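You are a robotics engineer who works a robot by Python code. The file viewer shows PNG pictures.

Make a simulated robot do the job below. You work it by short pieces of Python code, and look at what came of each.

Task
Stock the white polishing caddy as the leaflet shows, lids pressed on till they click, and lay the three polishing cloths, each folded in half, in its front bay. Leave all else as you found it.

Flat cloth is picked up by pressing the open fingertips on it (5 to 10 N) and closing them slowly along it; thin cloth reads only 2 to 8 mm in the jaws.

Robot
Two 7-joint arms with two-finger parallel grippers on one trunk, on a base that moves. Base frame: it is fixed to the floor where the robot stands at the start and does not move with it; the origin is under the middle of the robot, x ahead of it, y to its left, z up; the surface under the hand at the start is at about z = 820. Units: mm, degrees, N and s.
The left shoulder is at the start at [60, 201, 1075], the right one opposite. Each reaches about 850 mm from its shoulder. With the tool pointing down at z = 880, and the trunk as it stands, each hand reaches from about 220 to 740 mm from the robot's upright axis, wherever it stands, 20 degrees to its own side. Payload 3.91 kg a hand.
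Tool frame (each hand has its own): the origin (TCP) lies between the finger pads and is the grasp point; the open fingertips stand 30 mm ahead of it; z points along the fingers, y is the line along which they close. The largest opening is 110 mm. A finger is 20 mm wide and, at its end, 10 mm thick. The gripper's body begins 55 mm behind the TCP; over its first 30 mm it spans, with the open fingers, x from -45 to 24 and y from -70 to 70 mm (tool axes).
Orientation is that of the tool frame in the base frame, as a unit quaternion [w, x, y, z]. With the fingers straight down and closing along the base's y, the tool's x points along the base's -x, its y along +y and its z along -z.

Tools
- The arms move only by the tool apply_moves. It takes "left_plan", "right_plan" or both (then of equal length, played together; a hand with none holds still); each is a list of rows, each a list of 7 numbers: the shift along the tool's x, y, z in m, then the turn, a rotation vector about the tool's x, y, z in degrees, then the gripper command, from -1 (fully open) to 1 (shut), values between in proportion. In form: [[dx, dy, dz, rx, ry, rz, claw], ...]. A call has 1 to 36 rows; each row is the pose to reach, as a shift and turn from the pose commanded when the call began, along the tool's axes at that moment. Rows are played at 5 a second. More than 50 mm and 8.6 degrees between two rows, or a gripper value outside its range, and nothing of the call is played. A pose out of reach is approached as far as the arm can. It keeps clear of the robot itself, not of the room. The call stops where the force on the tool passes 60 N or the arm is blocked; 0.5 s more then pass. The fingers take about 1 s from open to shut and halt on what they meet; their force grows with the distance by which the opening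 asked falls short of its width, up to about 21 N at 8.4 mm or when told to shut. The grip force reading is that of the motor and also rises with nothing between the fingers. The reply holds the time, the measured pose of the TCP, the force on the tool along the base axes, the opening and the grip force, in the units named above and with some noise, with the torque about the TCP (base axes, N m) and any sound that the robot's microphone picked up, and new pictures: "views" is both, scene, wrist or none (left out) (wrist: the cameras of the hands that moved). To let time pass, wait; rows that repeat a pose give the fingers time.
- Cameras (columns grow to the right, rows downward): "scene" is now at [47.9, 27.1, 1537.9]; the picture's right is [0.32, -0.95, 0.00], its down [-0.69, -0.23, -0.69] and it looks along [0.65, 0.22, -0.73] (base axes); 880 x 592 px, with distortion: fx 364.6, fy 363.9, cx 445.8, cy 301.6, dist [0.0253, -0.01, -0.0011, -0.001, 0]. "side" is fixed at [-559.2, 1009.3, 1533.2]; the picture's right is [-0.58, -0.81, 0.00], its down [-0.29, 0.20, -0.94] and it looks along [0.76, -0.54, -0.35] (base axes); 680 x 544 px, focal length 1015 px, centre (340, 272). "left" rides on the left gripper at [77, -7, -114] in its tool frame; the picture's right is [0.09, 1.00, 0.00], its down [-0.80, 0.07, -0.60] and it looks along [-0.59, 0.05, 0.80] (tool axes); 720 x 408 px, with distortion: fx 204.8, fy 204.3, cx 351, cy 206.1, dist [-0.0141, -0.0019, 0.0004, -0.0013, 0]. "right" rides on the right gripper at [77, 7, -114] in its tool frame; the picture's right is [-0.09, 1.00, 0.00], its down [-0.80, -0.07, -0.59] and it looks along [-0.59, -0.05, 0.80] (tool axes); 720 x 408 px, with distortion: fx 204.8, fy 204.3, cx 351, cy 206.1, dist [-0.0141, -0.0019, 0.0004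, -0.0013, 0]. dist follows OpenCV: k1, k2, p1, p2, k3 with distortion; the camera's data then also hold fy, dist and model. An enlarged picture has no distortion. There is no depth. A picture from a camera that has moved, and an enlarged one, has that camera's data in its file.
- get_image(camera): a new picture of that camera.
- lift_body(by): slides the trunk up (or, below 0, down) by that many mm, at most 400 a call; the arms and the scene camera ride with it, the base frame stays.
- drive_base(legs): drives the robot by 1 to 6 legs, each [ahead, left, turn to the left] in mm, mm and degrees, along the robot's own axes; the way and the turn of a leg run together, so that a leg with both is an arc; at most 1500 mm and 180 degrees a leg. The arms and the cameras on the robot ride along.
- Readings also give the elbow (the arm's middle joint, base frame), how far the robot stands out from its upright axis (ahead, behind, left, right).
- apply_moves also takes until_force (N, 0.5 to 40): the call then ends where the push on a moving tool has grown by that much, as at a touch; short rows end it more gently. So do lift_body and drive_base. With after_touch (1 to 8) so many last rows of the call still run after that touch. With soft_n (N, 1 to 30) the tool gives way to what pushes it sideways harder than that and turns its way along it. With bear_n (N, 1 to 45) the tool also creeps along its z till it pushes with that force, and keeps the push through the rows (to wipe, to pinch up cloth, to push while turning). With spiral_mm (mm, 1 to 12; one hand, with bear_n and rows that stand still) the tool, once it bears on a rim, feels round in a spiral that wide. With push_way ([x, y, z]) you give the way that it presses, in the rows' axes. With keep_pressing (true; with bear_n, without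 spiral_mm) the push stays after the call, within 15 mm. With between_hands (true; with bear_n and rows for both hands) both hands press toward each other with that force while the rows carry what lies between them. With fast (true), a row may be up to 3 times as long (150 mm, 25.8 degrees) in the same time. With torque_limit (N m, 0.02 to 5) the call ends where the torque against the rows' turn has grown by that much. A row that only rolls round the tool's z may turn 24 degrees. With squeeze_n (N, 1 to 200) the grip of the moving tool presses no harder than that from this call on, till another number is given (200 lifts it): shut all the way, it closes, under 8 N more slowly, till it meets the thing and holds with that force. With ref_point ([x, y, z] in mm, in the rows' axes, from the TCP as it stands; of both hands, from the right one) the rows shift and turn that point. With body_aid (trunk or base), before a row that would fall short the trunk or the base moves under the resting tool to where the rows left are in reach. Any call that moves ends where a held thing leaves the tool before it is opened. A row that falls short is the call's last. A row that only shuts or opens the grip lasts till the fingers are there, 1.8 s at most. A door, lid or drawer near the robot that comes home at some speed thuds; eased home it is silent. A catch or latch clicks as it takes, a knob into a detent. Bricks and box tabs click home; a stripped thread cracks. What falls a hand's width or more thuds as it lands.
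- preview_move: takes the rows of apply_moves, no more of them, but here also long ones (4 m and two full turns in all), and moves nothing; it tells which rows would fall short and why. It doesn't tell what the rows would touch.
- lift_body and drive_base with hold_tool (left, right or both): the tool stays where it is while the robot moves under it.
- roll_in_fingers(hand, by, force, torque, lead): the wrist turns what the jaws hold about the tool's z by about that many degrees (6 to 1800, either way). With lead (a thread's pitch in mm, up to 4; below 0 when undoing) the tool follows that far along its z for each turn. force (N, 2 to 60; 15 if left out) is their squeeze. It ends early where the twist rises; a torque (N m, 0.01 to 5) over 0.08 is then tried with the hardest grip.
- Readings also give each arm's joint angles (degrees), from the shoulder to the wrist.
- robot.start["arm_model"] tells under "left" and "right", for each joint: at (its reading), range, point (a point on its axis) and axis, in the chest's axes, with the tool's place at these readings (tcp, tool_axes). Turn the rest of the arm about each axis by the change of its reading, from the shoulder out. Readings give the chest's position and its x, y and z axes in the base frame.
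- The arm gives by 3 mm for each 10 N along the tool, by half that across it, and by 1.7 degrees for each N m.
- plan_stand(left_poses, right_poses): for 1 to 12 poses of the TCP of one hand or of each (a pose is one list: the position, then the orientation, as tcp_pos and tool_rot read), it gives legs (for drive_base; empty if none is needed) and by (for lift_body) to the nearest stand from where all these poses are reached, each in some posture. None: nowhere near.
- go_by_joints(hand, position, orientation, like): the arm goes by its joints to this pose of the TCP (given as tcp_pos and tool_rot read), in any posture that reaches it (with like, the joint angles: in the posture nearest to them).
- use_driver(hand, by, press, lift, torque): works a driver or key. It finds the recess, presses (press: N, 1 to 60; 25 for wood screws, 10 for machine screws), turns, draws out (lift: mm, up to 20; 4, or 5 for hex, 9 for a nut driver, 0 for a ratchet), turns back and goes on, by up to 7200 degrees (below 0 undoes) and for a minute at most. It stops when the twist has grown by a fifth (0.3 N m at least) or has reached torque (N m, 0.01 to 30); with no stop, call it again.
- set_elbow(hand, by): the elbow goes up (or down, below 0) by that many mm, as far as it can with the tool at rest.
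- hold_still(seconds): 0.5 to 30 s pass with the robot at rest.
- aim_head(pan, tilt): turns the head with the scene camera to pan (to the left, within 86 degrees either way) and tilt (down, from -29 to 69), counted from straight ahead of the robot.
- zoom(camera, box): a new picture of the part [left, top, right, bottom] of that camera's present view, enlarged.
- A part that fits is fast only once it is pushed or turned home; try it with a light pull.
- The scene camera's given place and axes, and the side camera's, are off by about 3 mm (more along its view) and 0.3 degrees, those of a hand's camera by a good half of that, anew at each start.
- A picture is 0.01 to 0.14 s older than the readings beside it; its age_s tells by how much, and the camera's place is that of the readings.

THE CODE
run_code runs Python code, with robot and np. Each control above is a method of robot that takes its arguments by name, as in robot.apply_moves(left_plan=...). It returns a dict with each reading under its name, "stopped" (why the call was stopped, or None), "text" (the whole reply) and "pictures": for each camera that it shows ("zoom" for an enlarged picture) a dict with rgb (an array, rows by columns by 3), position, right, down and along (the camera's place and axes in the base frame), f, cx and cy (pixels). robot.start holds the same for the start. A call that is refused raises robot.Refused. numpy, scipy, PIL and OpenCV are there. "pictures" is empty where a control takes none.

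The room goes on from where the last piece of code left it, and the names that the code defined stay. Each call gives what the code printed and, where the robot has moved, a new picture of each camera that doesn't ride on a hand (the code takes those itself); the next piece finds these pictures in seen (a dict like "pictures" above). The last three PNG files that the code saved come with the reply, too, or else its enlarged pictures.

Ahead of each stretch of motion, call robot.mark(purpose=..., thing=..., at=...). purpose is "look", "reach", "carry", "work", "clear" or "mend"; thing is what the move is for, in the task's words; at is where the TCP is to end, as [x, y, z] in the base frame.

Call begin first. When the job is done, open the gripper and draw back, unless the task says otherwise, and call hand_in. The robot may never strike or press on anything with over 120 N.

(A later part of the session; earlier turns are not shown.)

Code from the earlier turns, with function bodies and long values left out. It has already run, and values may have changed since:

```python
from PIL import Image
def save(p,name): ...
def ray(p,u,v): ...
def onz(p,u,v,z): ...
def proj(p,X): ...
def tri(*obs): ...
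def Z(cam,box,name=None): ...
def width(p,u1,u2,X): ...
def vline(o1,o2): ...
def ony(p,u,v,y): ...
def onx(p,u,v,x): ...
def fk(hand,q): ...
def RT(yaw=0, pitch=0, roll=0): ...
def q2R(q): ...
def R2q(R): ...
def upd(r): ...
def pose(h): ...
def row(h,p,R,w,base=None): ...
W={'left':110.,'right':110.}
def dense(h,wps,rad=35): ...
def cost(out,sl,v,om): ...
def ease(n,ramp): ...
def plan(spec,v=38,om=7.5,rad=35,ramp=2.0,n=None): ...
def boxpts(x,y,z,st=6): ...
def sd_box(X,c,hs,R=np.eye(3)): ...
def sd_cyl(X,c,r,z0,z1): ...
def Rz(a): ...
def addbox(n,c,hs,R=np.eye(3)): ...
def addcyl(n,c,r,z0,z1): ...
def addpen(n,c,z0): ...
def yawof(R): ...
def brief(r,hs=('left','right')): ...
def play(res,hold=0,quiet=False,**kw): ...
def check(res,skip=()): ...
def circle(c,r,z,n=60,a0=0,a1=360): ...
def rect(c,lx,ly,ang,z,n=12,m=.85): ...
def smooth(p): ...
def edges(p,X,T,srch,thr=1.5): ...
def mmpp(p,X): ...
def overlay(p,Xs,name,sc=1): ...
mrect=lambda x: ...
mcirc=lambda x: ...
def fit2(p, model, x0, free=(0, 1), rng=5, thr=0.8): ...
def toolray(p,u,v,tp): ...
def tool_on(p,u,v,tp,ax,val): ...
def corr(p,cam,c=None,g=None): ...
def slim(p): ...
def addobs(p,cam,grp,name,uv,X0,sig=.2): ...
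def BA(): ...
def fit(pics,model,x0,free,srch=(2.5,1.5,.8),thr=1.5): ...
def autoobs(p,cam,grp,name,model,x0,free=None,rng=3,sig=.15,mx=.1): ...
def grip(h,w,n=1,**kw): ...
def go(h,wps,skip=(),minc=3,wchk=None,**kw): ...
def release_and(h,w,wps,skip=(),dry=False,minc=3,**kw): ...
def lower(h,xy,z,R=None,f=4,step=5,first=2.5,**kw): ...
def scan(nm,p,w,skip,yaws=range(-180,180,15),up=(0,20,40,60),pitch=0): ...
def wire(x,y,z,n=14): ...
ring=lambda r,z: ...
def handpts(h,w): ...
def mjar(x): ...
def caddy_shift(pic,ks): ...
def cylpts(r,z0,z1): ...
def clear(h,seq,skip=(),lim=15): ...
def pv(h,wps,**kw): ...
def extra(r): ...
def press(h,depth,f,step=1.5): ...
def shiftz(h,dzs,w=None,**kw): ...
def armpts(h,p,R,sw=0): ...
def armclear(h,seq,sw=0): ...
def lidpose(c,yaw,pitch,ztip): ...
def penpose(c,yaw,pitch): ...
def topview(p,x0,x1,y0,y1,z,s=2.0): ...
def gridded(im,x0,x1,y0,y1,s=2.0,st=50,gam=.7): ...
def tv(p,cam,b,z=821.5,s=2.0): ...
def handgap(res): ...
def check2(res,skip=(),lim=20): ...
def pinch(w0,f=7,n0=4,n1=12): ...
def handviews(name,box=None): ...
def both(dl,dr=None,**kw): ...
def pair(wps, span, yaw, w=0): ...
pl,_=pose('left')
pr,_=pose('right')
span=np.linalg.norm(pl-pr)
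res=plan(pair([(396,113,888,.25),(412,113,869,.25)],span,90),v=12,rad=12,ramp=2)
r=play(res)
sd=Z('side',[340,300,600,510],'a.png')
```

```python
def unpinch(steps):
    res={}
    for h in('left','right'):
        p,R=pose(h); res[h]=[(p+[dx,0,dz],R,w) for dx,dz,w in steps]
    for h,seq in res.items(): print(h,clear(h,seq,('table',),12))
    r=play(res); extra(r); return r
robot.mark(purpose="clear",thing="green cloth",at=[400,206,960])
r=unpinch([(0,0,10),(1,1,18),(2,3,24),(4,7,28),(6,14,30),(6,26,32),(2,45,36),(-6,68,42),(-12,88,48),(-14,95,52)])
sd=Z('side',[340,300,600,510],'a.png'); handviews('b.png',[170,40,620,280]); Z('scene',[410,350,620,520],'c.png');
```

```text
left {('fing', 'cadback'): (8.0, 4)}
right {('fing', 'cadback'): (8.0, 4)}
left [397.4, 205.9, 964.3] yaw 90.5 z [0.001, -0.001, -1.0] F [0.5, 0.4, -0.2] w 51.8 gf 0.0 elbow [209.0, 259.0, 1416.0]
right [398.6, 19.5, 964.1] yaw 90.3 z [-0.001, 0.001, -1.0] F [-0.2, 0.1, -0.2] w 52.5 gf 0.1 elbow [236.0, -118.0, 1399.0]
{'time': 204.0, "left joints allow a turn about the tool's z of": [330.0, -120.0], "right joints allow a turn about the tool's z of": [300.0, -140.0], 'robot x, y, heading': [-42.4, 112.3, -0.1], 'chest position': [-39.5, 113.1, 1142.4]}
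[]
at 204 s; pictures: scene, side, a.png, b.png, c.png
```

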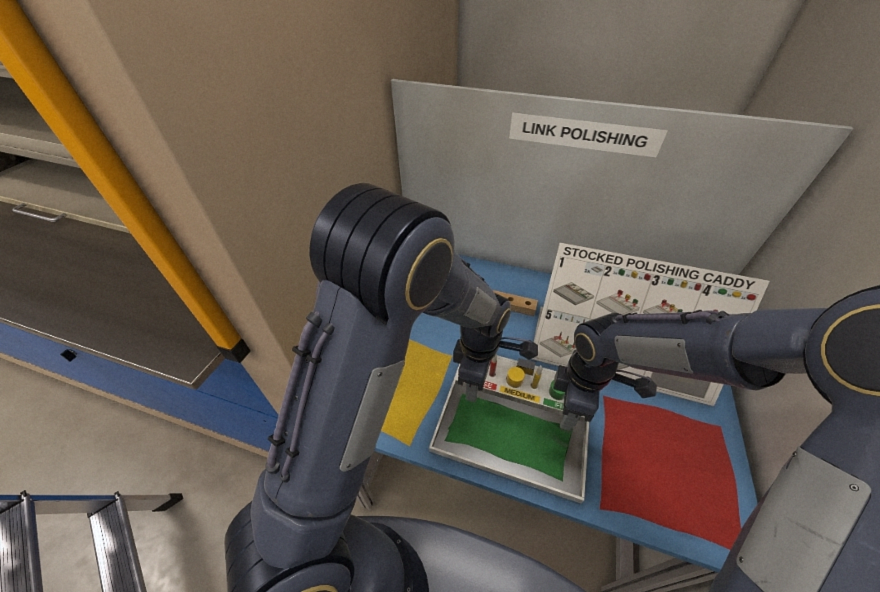

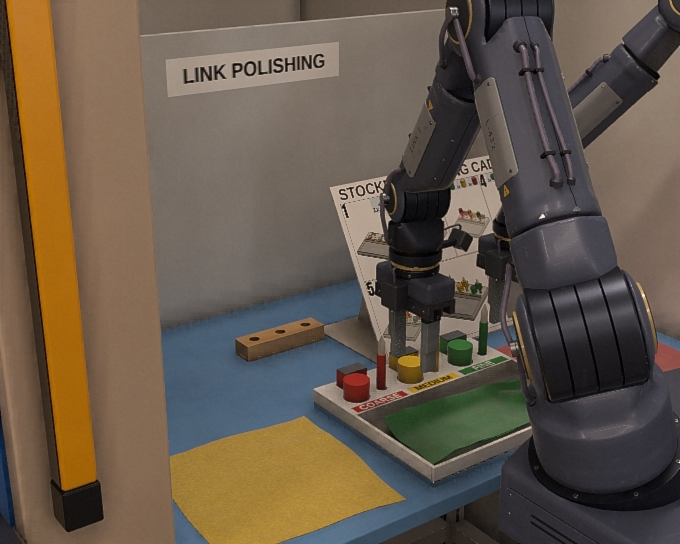

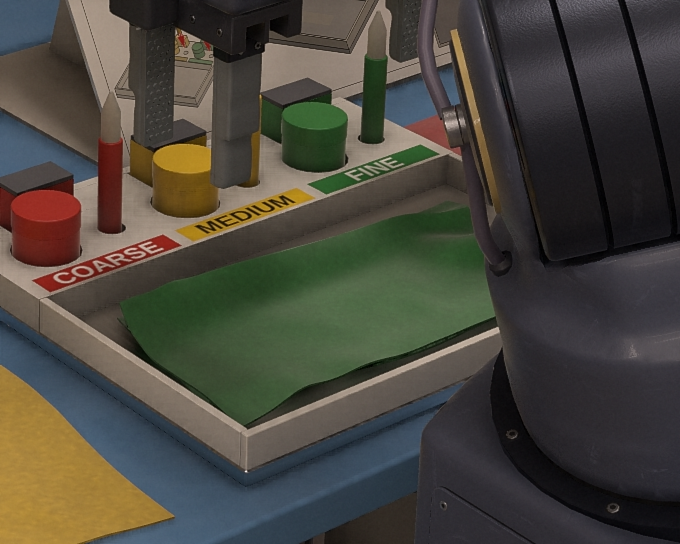

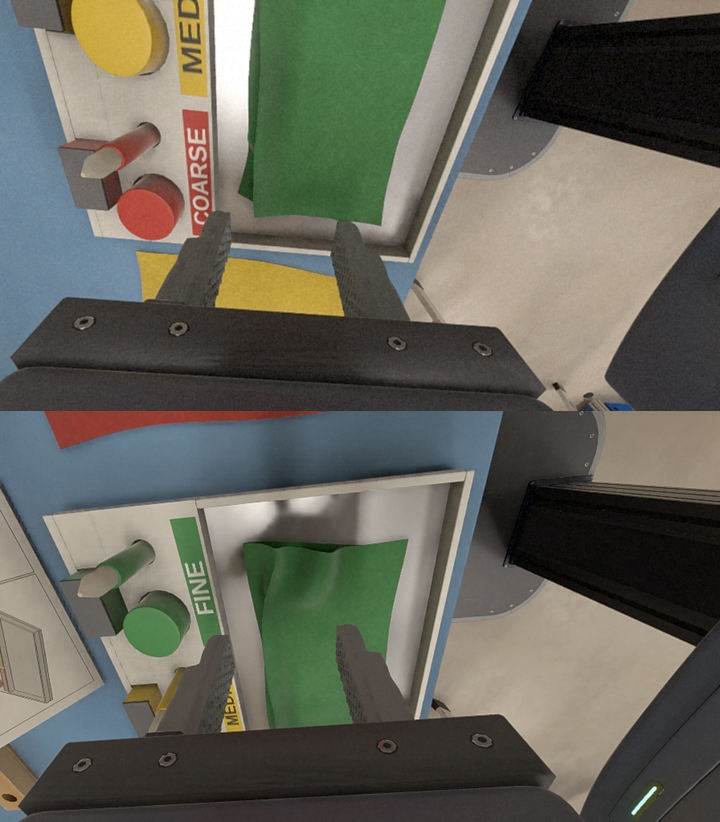

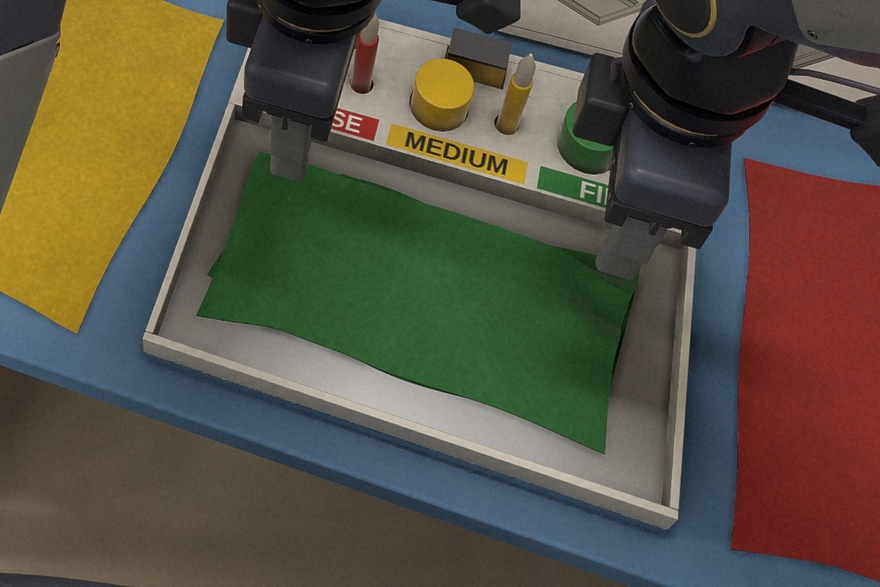

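```python
S16=Z('scene',[425,375,600,505]); b=(270,470,-55,280)
HL=Z('left',[200,0,520,200]); HR=Z('right',[200,60,520,250])
Image.fromarray(gridded(topview(corr(S16,'scene'),*b,835,3.0),*b,3.0,25)).save('a.png')
Image.fromarray(np.vstack([gridded(topview(corr(HL,'left'),*b,835,3.0),*b,3.0,25),gridded(topview(corr(HR,'right'),*b,835,3.0),*b,3.0,25)])).save('b.png')
z=Z('side',[375,385,475,470]); Image.fromarray((255*(z['rgb']/255.)**.6).astype(np.uint8)).save('c.png')
```

```text
at 204 s; pictures: a.png, b.png, c.png
```

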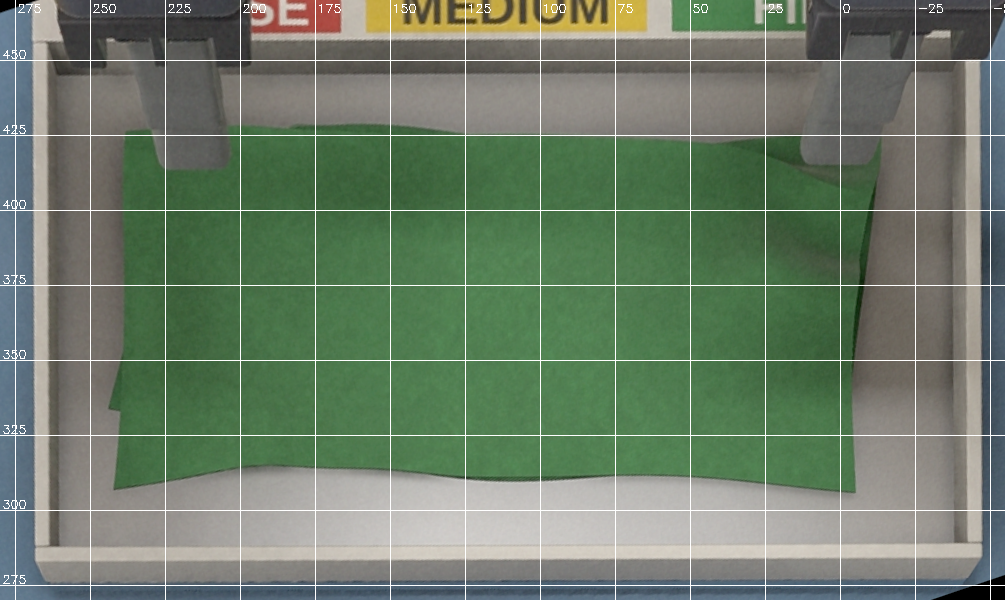

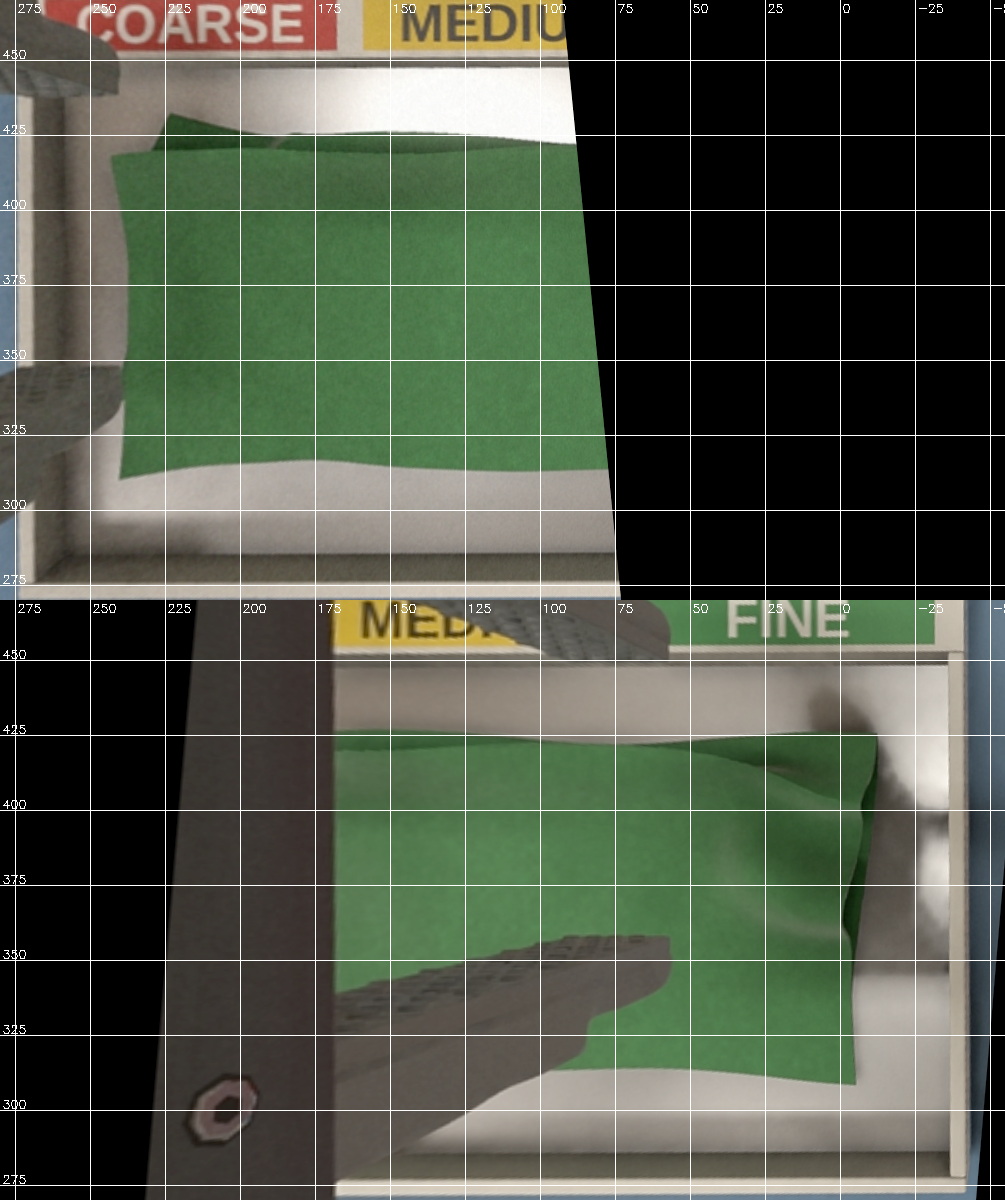

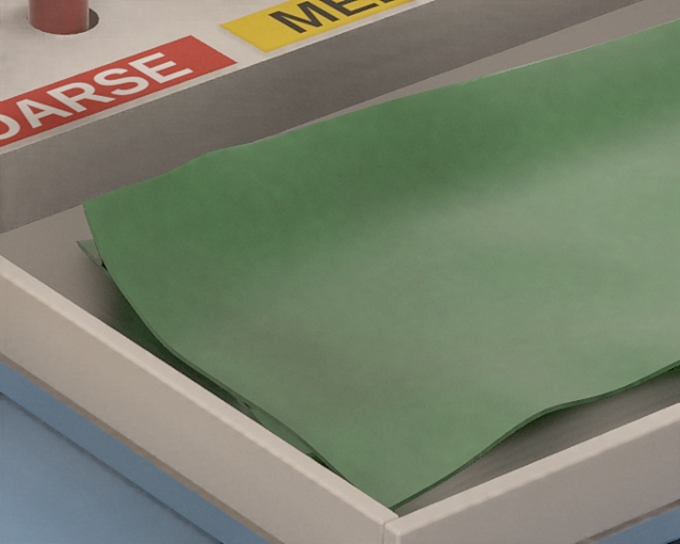

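```python
YL=np.array([416.3,531.]); YR=np.array([404.6,315.]); yy=90-np.degrees(np.arctan2(YL[0]-YR[0],YL[1]-YR[1])); WO=34; print(yy)
res=plan({'left':[([YL[0],YL[1]-10,955],RT(yy),WO),([YL[0],YL[1],905],RT(yy),WO),([YL[0],YL[1],855],RT(yy),WO)],
          'right':[([YR[0],YR[1]-10,955],RT(yy),WO),([YR[0],YR[1],905],RT(yy),WO),([YR[0],YR[1],855],RT(yy),WO)]},v=34,rad=[45,15],ramp=2.5)
assert check2(res,('table',))
robot.mark(purpose="reach",thing="yellow cloth",at=[YL[0],YL[1],851])
r=play(res)
HL,HR=handviews('a.png')
b=(255,555,280,590)
Image.fromarray(np.hstack([tv(HL,'left',b),tv(HR,'right',b)])).save('b.png')
```

```text
86.89950855019222
left 15 {} arm (28.0, 'wallL', 12) (20.4, 'wallL', 14)
right 15 {} arm (224.8, 'wallR', 14) (179.9, 'wallR', 0)
gap (37.0, 0, 'hand')
every row is in reach
left [418.3, 530.4, 854.9] yaw 86.9 z [0.001, -0.004, -1.0] F [0.3, 0.4, -0.4] w 33.9 gf 0.2 elbow [269.0, 449.0, 1325.0]
right [405.8, 314.6, 855.7] yaw 86.6 z [0.003, -0.0, -1.0] F [-0.1, 0.3, 0.0] w 34.4 gf 0.1 elbow [273.0, 103.0, 1253.0]
{'time': 208.1, "left joints allow a turn about the tool's z of": [270.0, -150.0], "right joints allow a turn about the tool's z of": [230.0, -160.0], 'robot x, y, heading': [-42.4, 112.3, -0.1], 'chest position': [-39.2, 115.0, 1142.0]}
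at 208 s; pictures: scene, side, a.png, b.png
```

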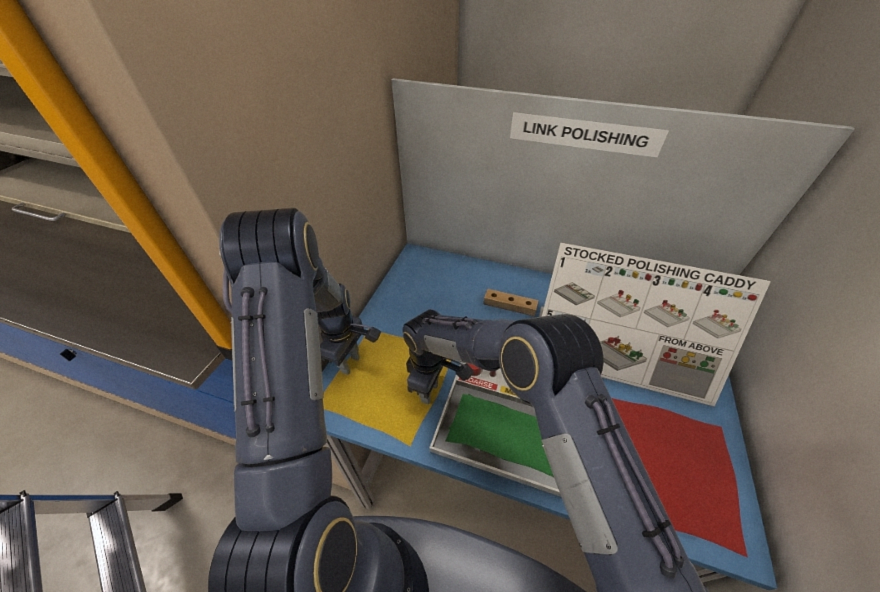

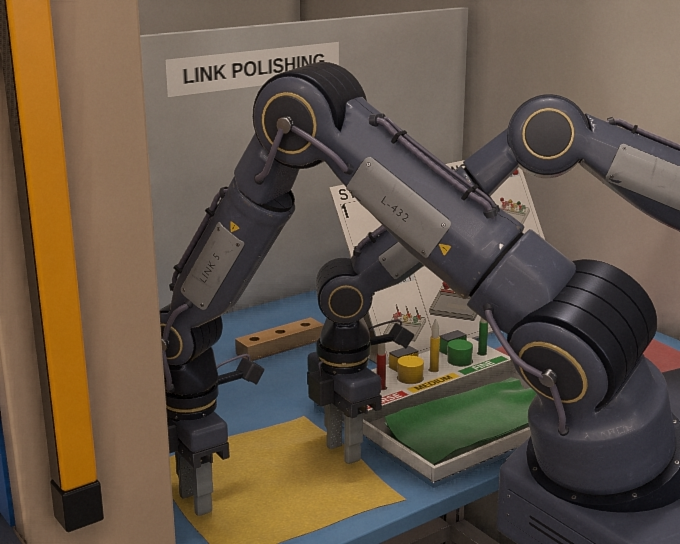

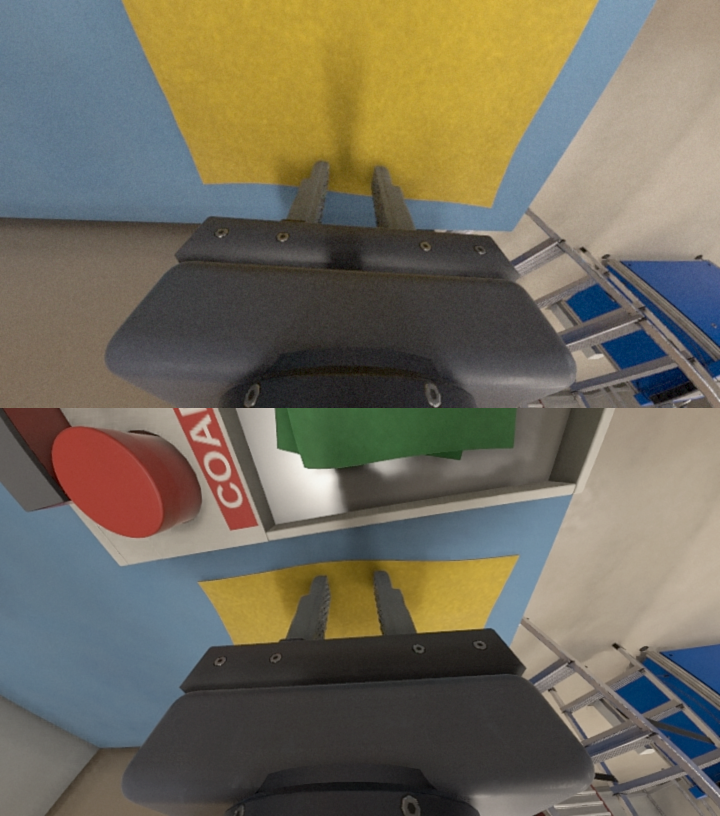

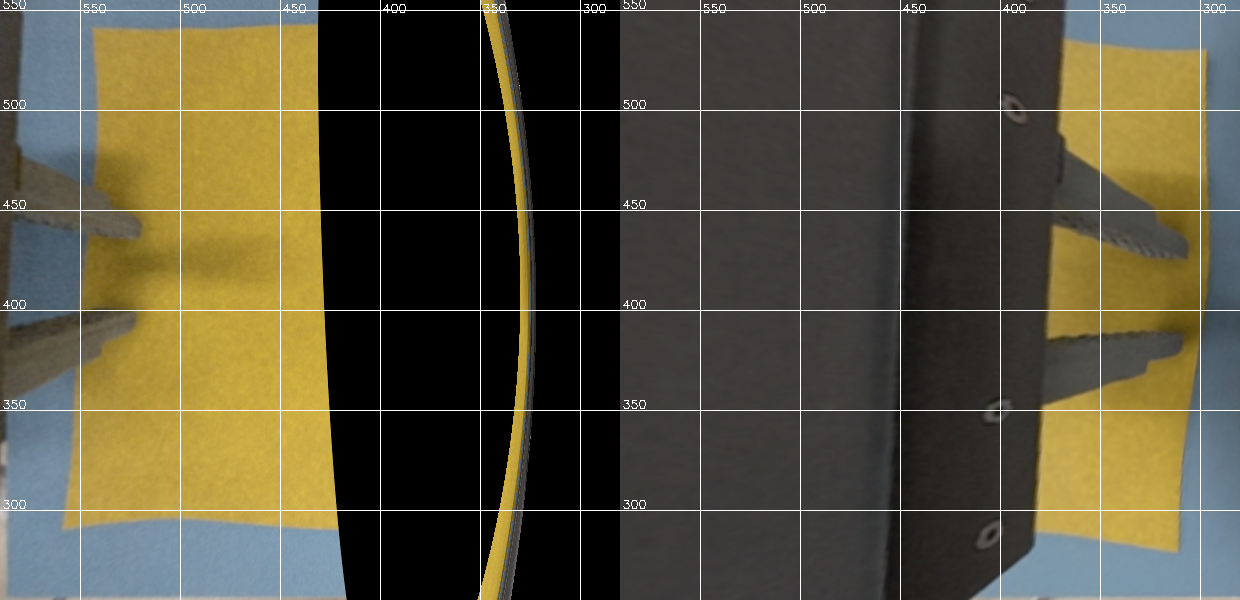

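```python
def pinch(w0,tg,f=7,n0=4,n1=9):
    ws=[w0]*n0+list(np.linspace(w0,0,n1+1)[1:])+[0]
    a={}
    for h in('left','right'):
        p,R=pose(h); a[h+'_plan']=[row(h,[tg[h][0],tg[h][1],p[2]],R,w) for w in ws]
    r=upd(robot.apply_moves(**a,bear_n=f)); W['left']=W['right']=0
    brief(r); extra(r); return r
robot.mark(purpose="work",thing="yellow cloth",at=[YL[0],YL[1],851])
r=pinch(WO,{'left':YL,'right':YR})
handviews('a.png',[170,40,530,240])
Z('side',[160,390,420,544],'b.png'); Z('scene',[315,320,465,450],'c.png');
```

```text
left [416.2, 531.1, 851.7] yaw 86.6 z [0.003, 0.003, -1.0] F [1.5, -0.3, 7.2] w 3.4 gf 3.6 elbow [270.0, 449.0, 1323.0]
right [403.9, 315.8, 851.1] yaw 86.8 z [-0.002, -0.004, -1.0] F [-1.5, -0.4, 6.7] w 3.7 gf 3.0 elbow [274.0, 105.0, 1249.0]
{'time': 216.0, "left joints allow a turn about the tool's z of": [270.0, -160.0], "right joints allow a turn about the tool's z of": [230.0, -160.0], 'robot x, y, heading': [-42.4, 112.3, -0.1], 'chest position': [-40.0, 114.4, 1142.0]}
['left_mean force: [1.04, -0.08, 6.96]', 'right_mean force: [-1.27, -0.29, 6.85]']
at 216 s; pictures: scene, side, a.png, b.png, c.png
```

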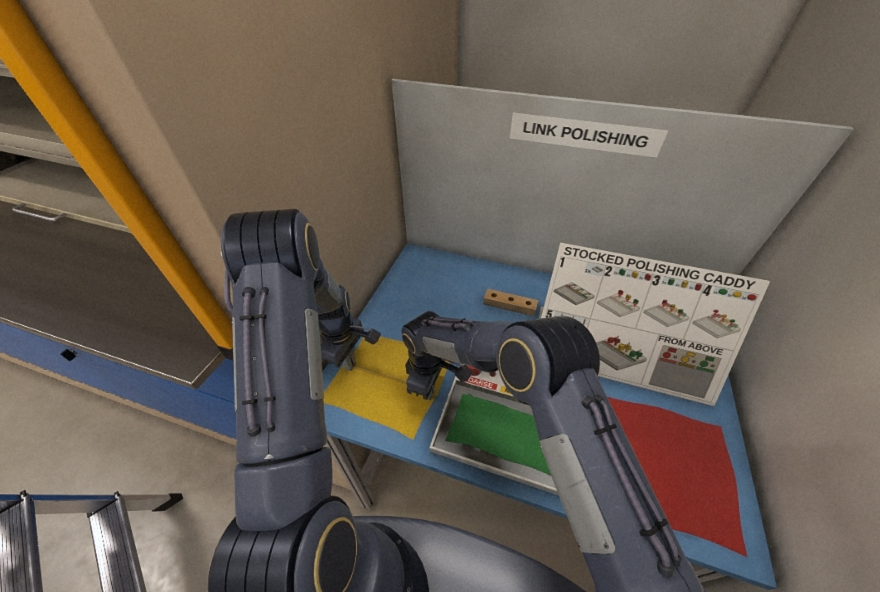

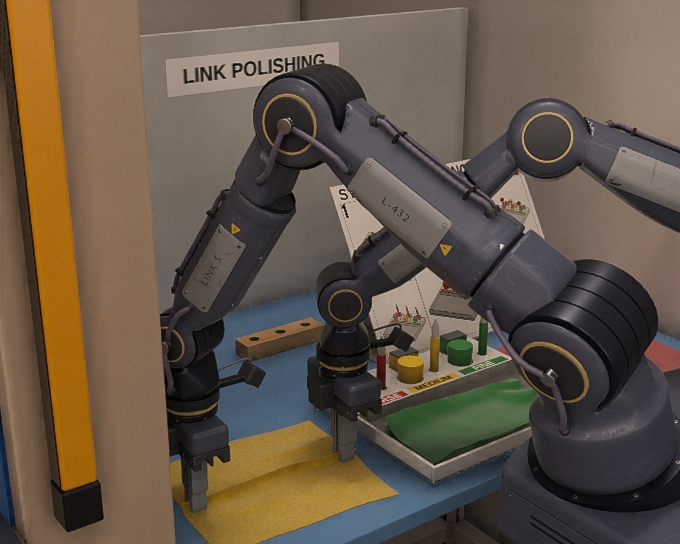

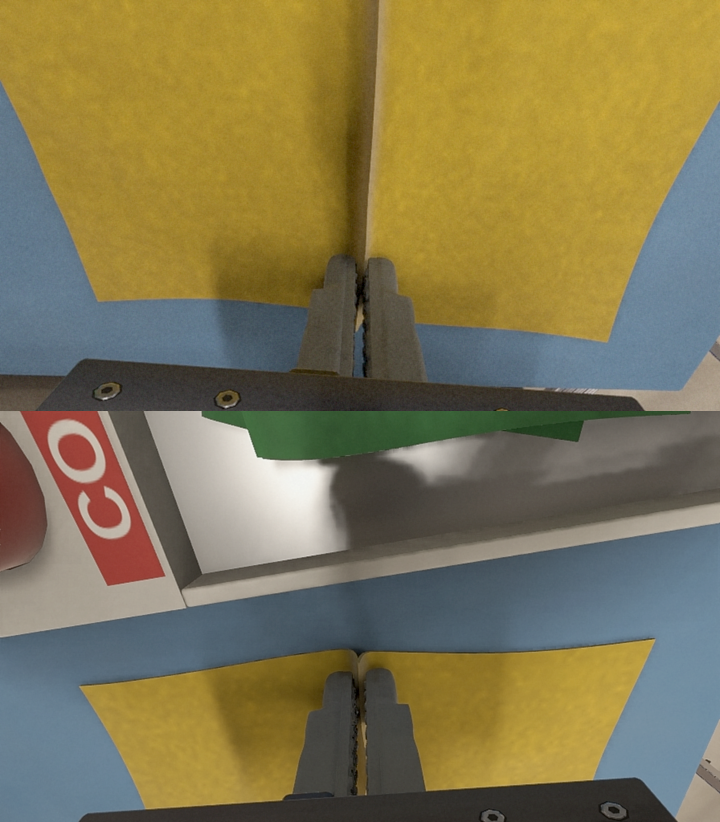

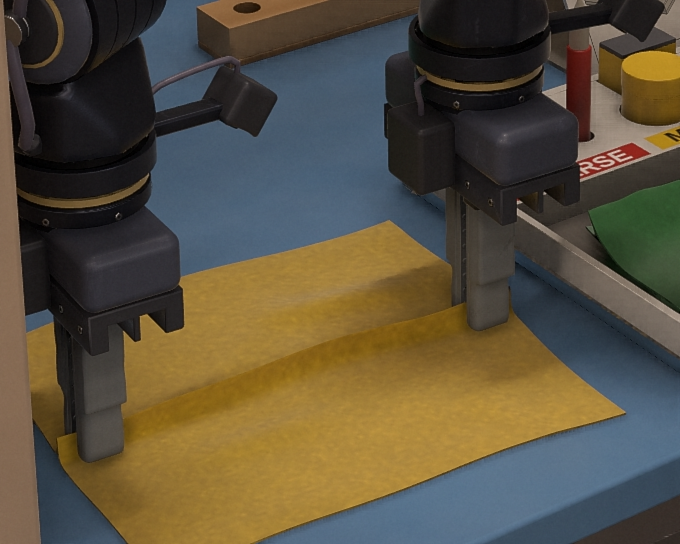

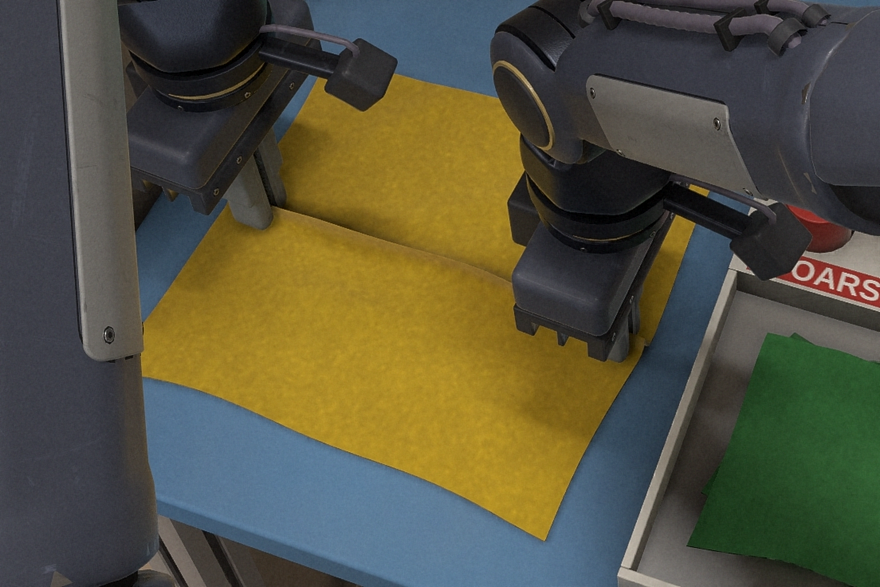

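```python
def lift_carry(wps,span,yaw,**kw):
    res=plan(pair(wps,span,yaw),**kw); pre={}
    for h in res:
        p,R=pose(h); res[h]=[(p+[0,0,dz],R,0) for dz in(.5,1.5)]+[(a+[0,0,0 if i>3 else 2],b,c) for i,(a,b,c) in enumerate(res[h])]
    sp=[float(np.linalg.norm(a[0]-b[0])) for a,b in zip(res['left'],res['right'])]; print('span',min(sp),max(sp))
    return res
pl,_=pose('left'); pr,_=pose('right'); span=np.linalg.norm(pl-pr); m=(pl+pr)/2; t0=-np.degrees(np.arctan2(pl[0]-pr[0],pl[1]-pr[1])); print(span,m,t0)
res=lift_carry([(m[0],m[1],1020,t0),(340,350,1022,-2),(275,150,1020,0),(262,113,992,.25)],span,90,v=24,rad=[25,50,25],ramp=4)
assert check2(res,('table',))
robot.mark(purpose="carry",thing="yellow cloth",at=[420,221,878])
r=play(res); extra(r)
sd=Z('side',[380,300,640,510],'a.png'); handviews('b.png',[170,40,530,240]); Z('scene',[410,380,620,540],'c.png');
```

```text
215.65189542408388 [410.05 423.45 851.4 ] -3.269730052526967
span 214.47200522197127 215.7919431471915
left 28 {} arm (28.0, 'wallL', 9) (20.0, 'wallL', 0)
right 28 {} arm (226.1, 'wallR', 11) (147.7, 'wallR', 27)
gap (63.6, 11, 'hand')
every row is in reach
left [262.2, 220.9, 990.7] yaw 90.3 z [-0.003, -0.0, -1.0] F [0.4, -0.3, -0.5] w 2.9 gf 2.0 elbow [125.0, 310.0, 1463.0]
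right [263.6, 3.9, 987.1] yaw 90.1 z [0.001, 0.004, -1.0] F [0.1, 1.0, 0.0] w 2.4 gf 21.4 elbow [151.0, -137.0, 1449.0]
{'time': 222.8, "left joints allow a turn about the tool's z of": [350.0, -120.0], "right joints allow a turn about the tool's z of": [300.0, -170.0], 'robot x, y, heading': [-42.4, 112.3, -0.1], 'chest position': [-40.4, 113.2, 1142.0]}
[]
at 223 s; pictures: scene, side, a.png, b.png, c.png
```

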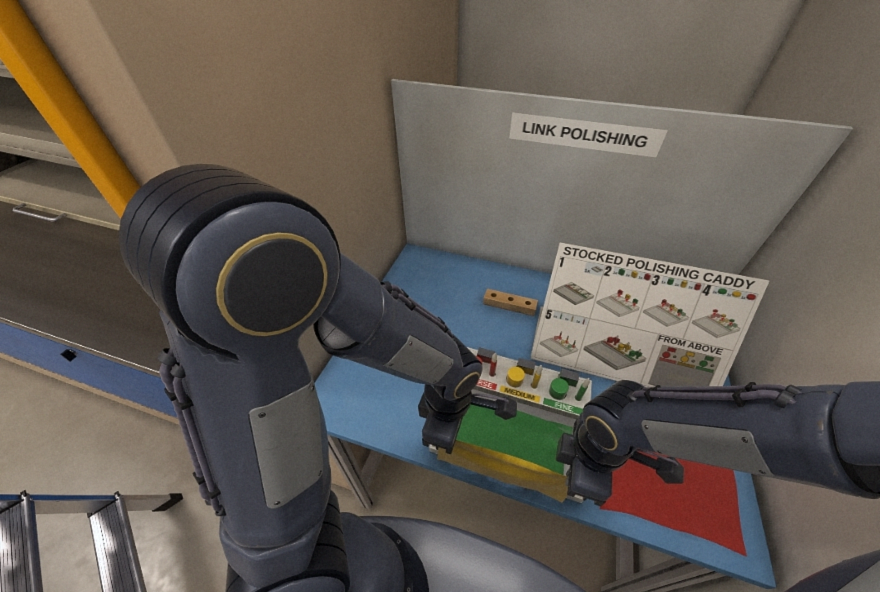

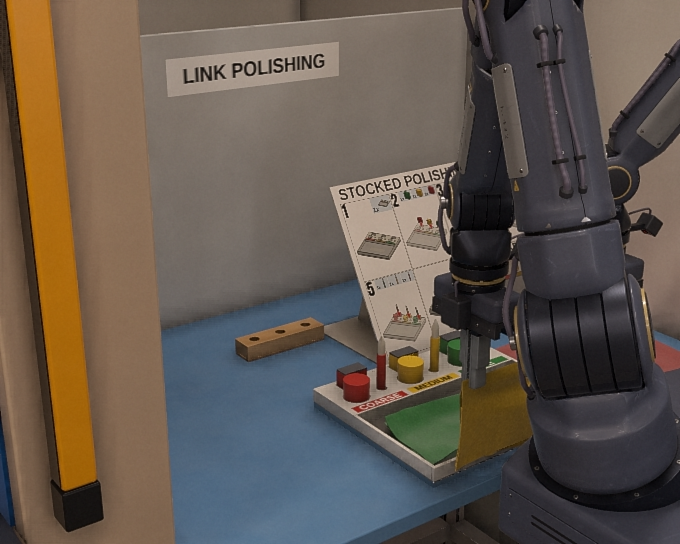

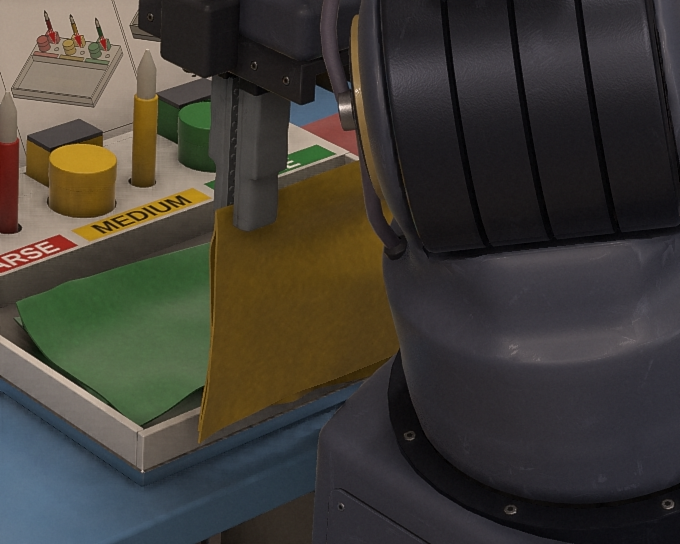

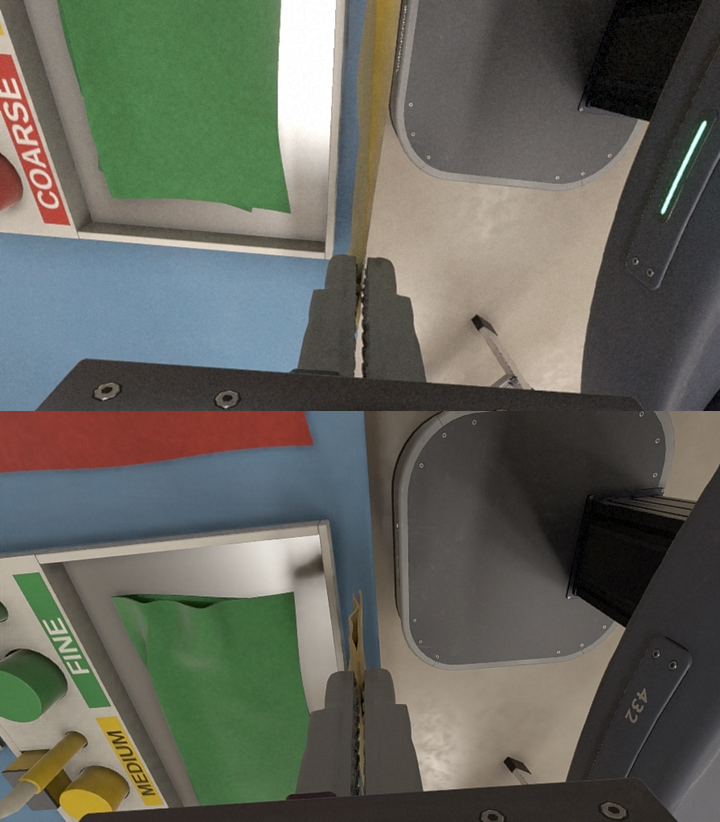

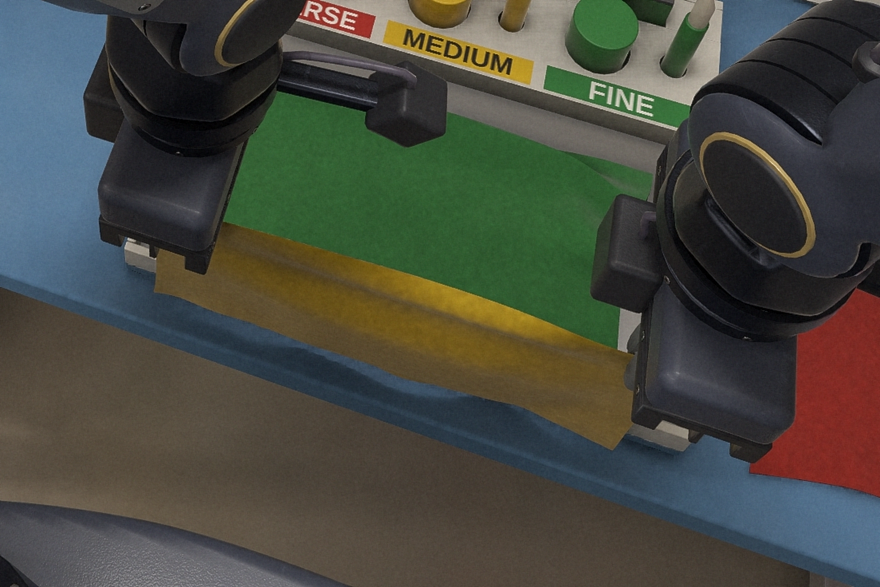

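```python
res=plan(pair([(270,113,978,.25),(320,113,959,.25),(374,113,920,.25),(404,113,895,.25),(419,113,878,.25)],span,90),v=14,rad=[8,25,20,10],ramp=2.5)
assert check2(res,('table',),lim=25)
r=play(res); extra(r)
sd=Z('side',[340,300,600,510],'a.png'); handviews('b.png',[170,40,620,280]); Z('scene',[410,350,620,520],'c.png');
```

```text
left 17 {('body', 'penR'): (15.4, 16), ('fing', 'cadback'): (21.4, 16)} arm (250.3, 'leaflet', 16) (176.5, 'wallL', 10)
right 17 {('body', 'penG'): (11.9, 16), ('fing', 'cadback'): (20.5, 16)} arm (224.9, 'wallR', 16) (148.8, 'wallR', 0)
gap (64.7, 16, 'hand')
every row is in reach
left [418.4, 220.6, 877.4] yaw 90.3 z [-0.004, 0.001, -1.0] F [0.2, 0.3, 0.0] w 2.9 gf 2.4 elbow [276.0, 275.0, 1357.0]
right [418.5, 5.8, 878.3] yaw 90.6 z [0.004, -0.001, -1.0] F [-0.2, 0.7, -0.3] w 2.4 gf 20.8 elbow [287.0, -104.0, 1347.0]
{'time': 227.0, "left joints allow a turn about the tool's z of": [330.0, -120.0], "right joints allow a turn about the tool's z of": [300.0, -140.0], 'robot x, y, heading': [-42.4, 112.3, -0.1], 'chest position': [-39.2, 113.2, 1141.9]}
[]
at 227 s; pictures: scene, side, a.png, b.png, c.png
```

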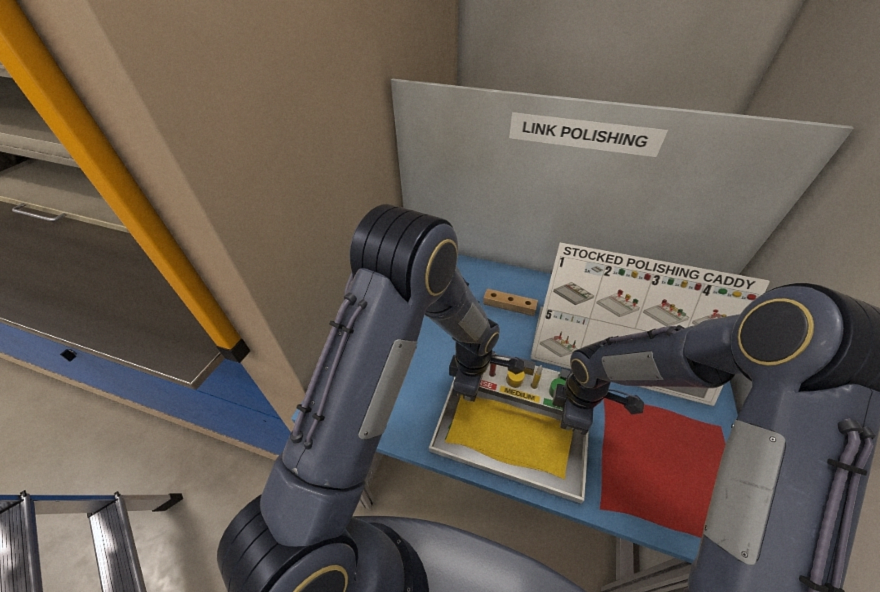

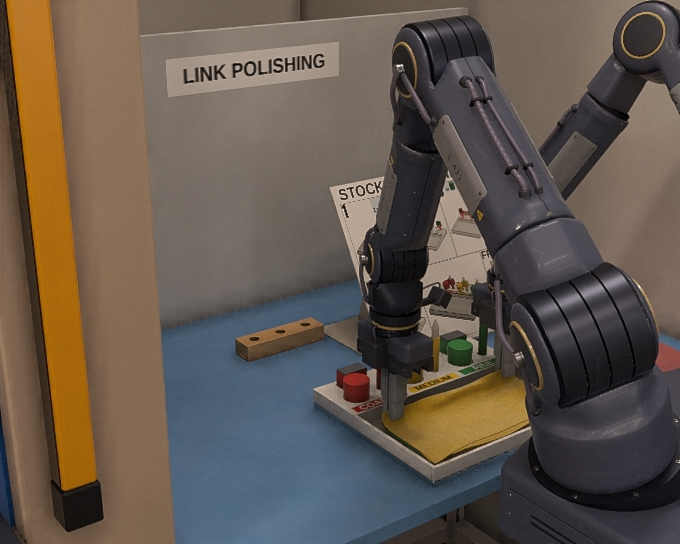

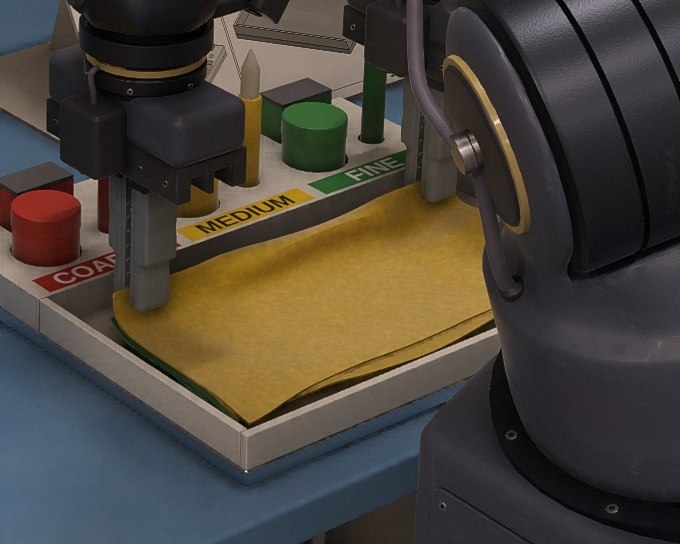

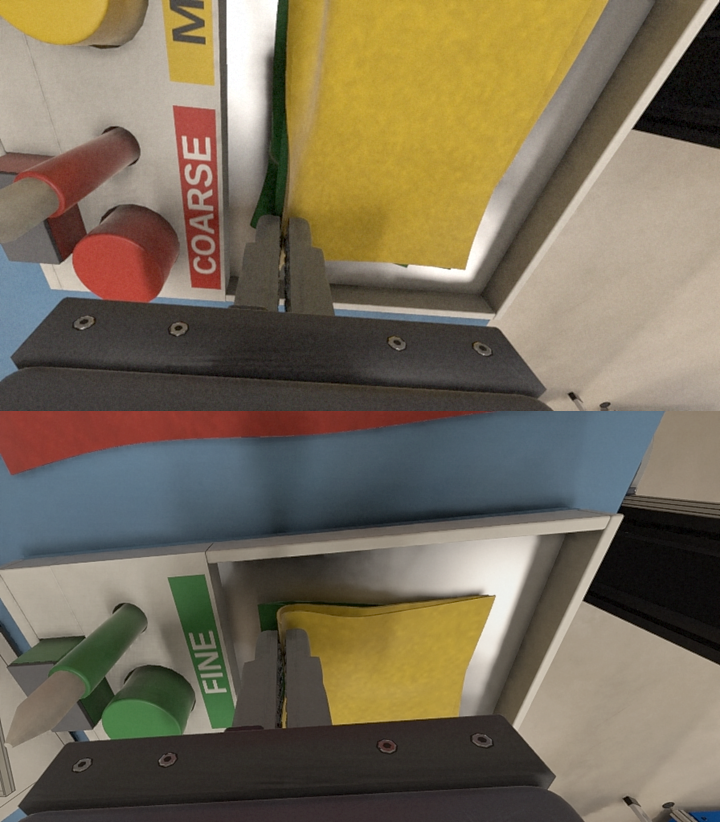

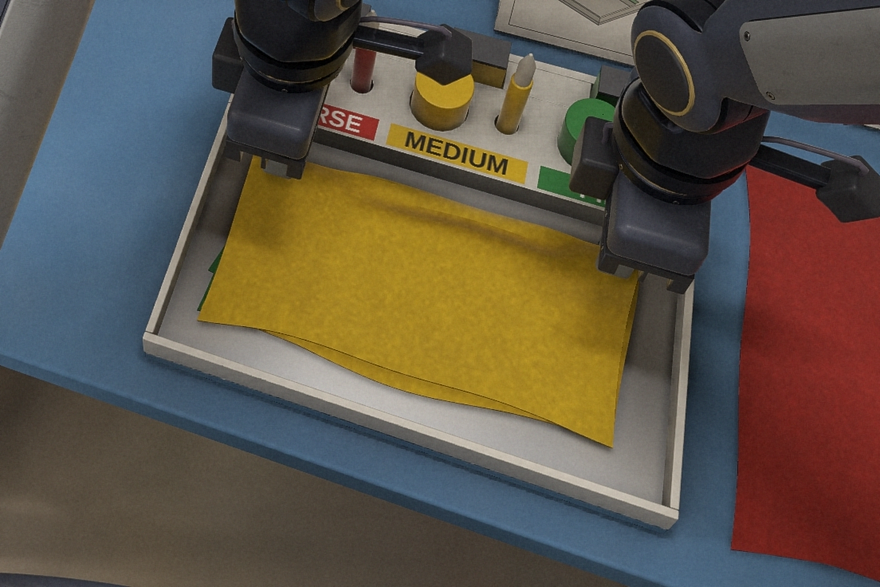

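```python
def unpinch(steps):
    res={}
    for h in('left','right'):
        p,R=pose(h); res[h]=[(p+[s[0],s[4] if len(s)>4 else 0,s[1]],Rz(s[3] if len(s)>3 else 0)@R,s[2]) for s in steps]
    for h,seq in res.items():
        c=clear(h,seq,('table',),12); print(h,c); assert not c or min(v[0] for v in c.values())>3
    r=play(res); extra(r); return r
robot.mark(purpose="clear",thing="yellow cloth",at=[400,206,960])
r=unpinch([(0,0,12),(1,2,18),(3,5,22),(5,10,22),(7,18,24),(6,32,26),(0,52,30,-3,-3),(-8,70,34,-9,-10),(-12,80,34,-14,-18)])
sd=Z('side',[340,300,600,510],'a.png')
S17=Z('scene',[425,375,600,505]); b=(270,470,-55,280)
Image.fromarray(gridded(topview(corr(S17,'scene'),*b,840,3.0),*b,3.0,25)).save('b.png')
S18=Z('scene',[580,380,780,570]); b=(260,560,-360,-50)
Image.fromarray(tv(S18,'scene',b)).save('c.png')
```

```text
left {('fing', 'cadback'): (8.2, 2)}
right {('fing', 'cadback'): (8.2, 2), ('body', 'penG'): (10.6, 2)}
left [406.6, 203.5, 958.2] yaw 76.5 z [0.0, 0.003, -1.0] F [0.4, 0.2, -0.1] w 33.9 gf 0.0 elbow [228.0, 292.0, 1406.0]
right [407.1, -12.2, 958.5] yaw 76.6 z [0.002, 0.001, -1.0] F [0.0, 0.2, -0.2] w 33.4 gf 0.0 elbow [234.0, -128.0, 1399.0]
{'time': 229.7, "left joints allow a turn about the tool's z of": [310.0, -130.0], "right joints allow a turn about the tool's z of": [290.0, -150.0], 'robot x, y, heading': [-42.4, 112.3, -0.1], 'chest position': [-39.5, 113.0, 1141.8]}
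[]
at 230 s; pictures: scene, side, a.png, b.png, c.png
```

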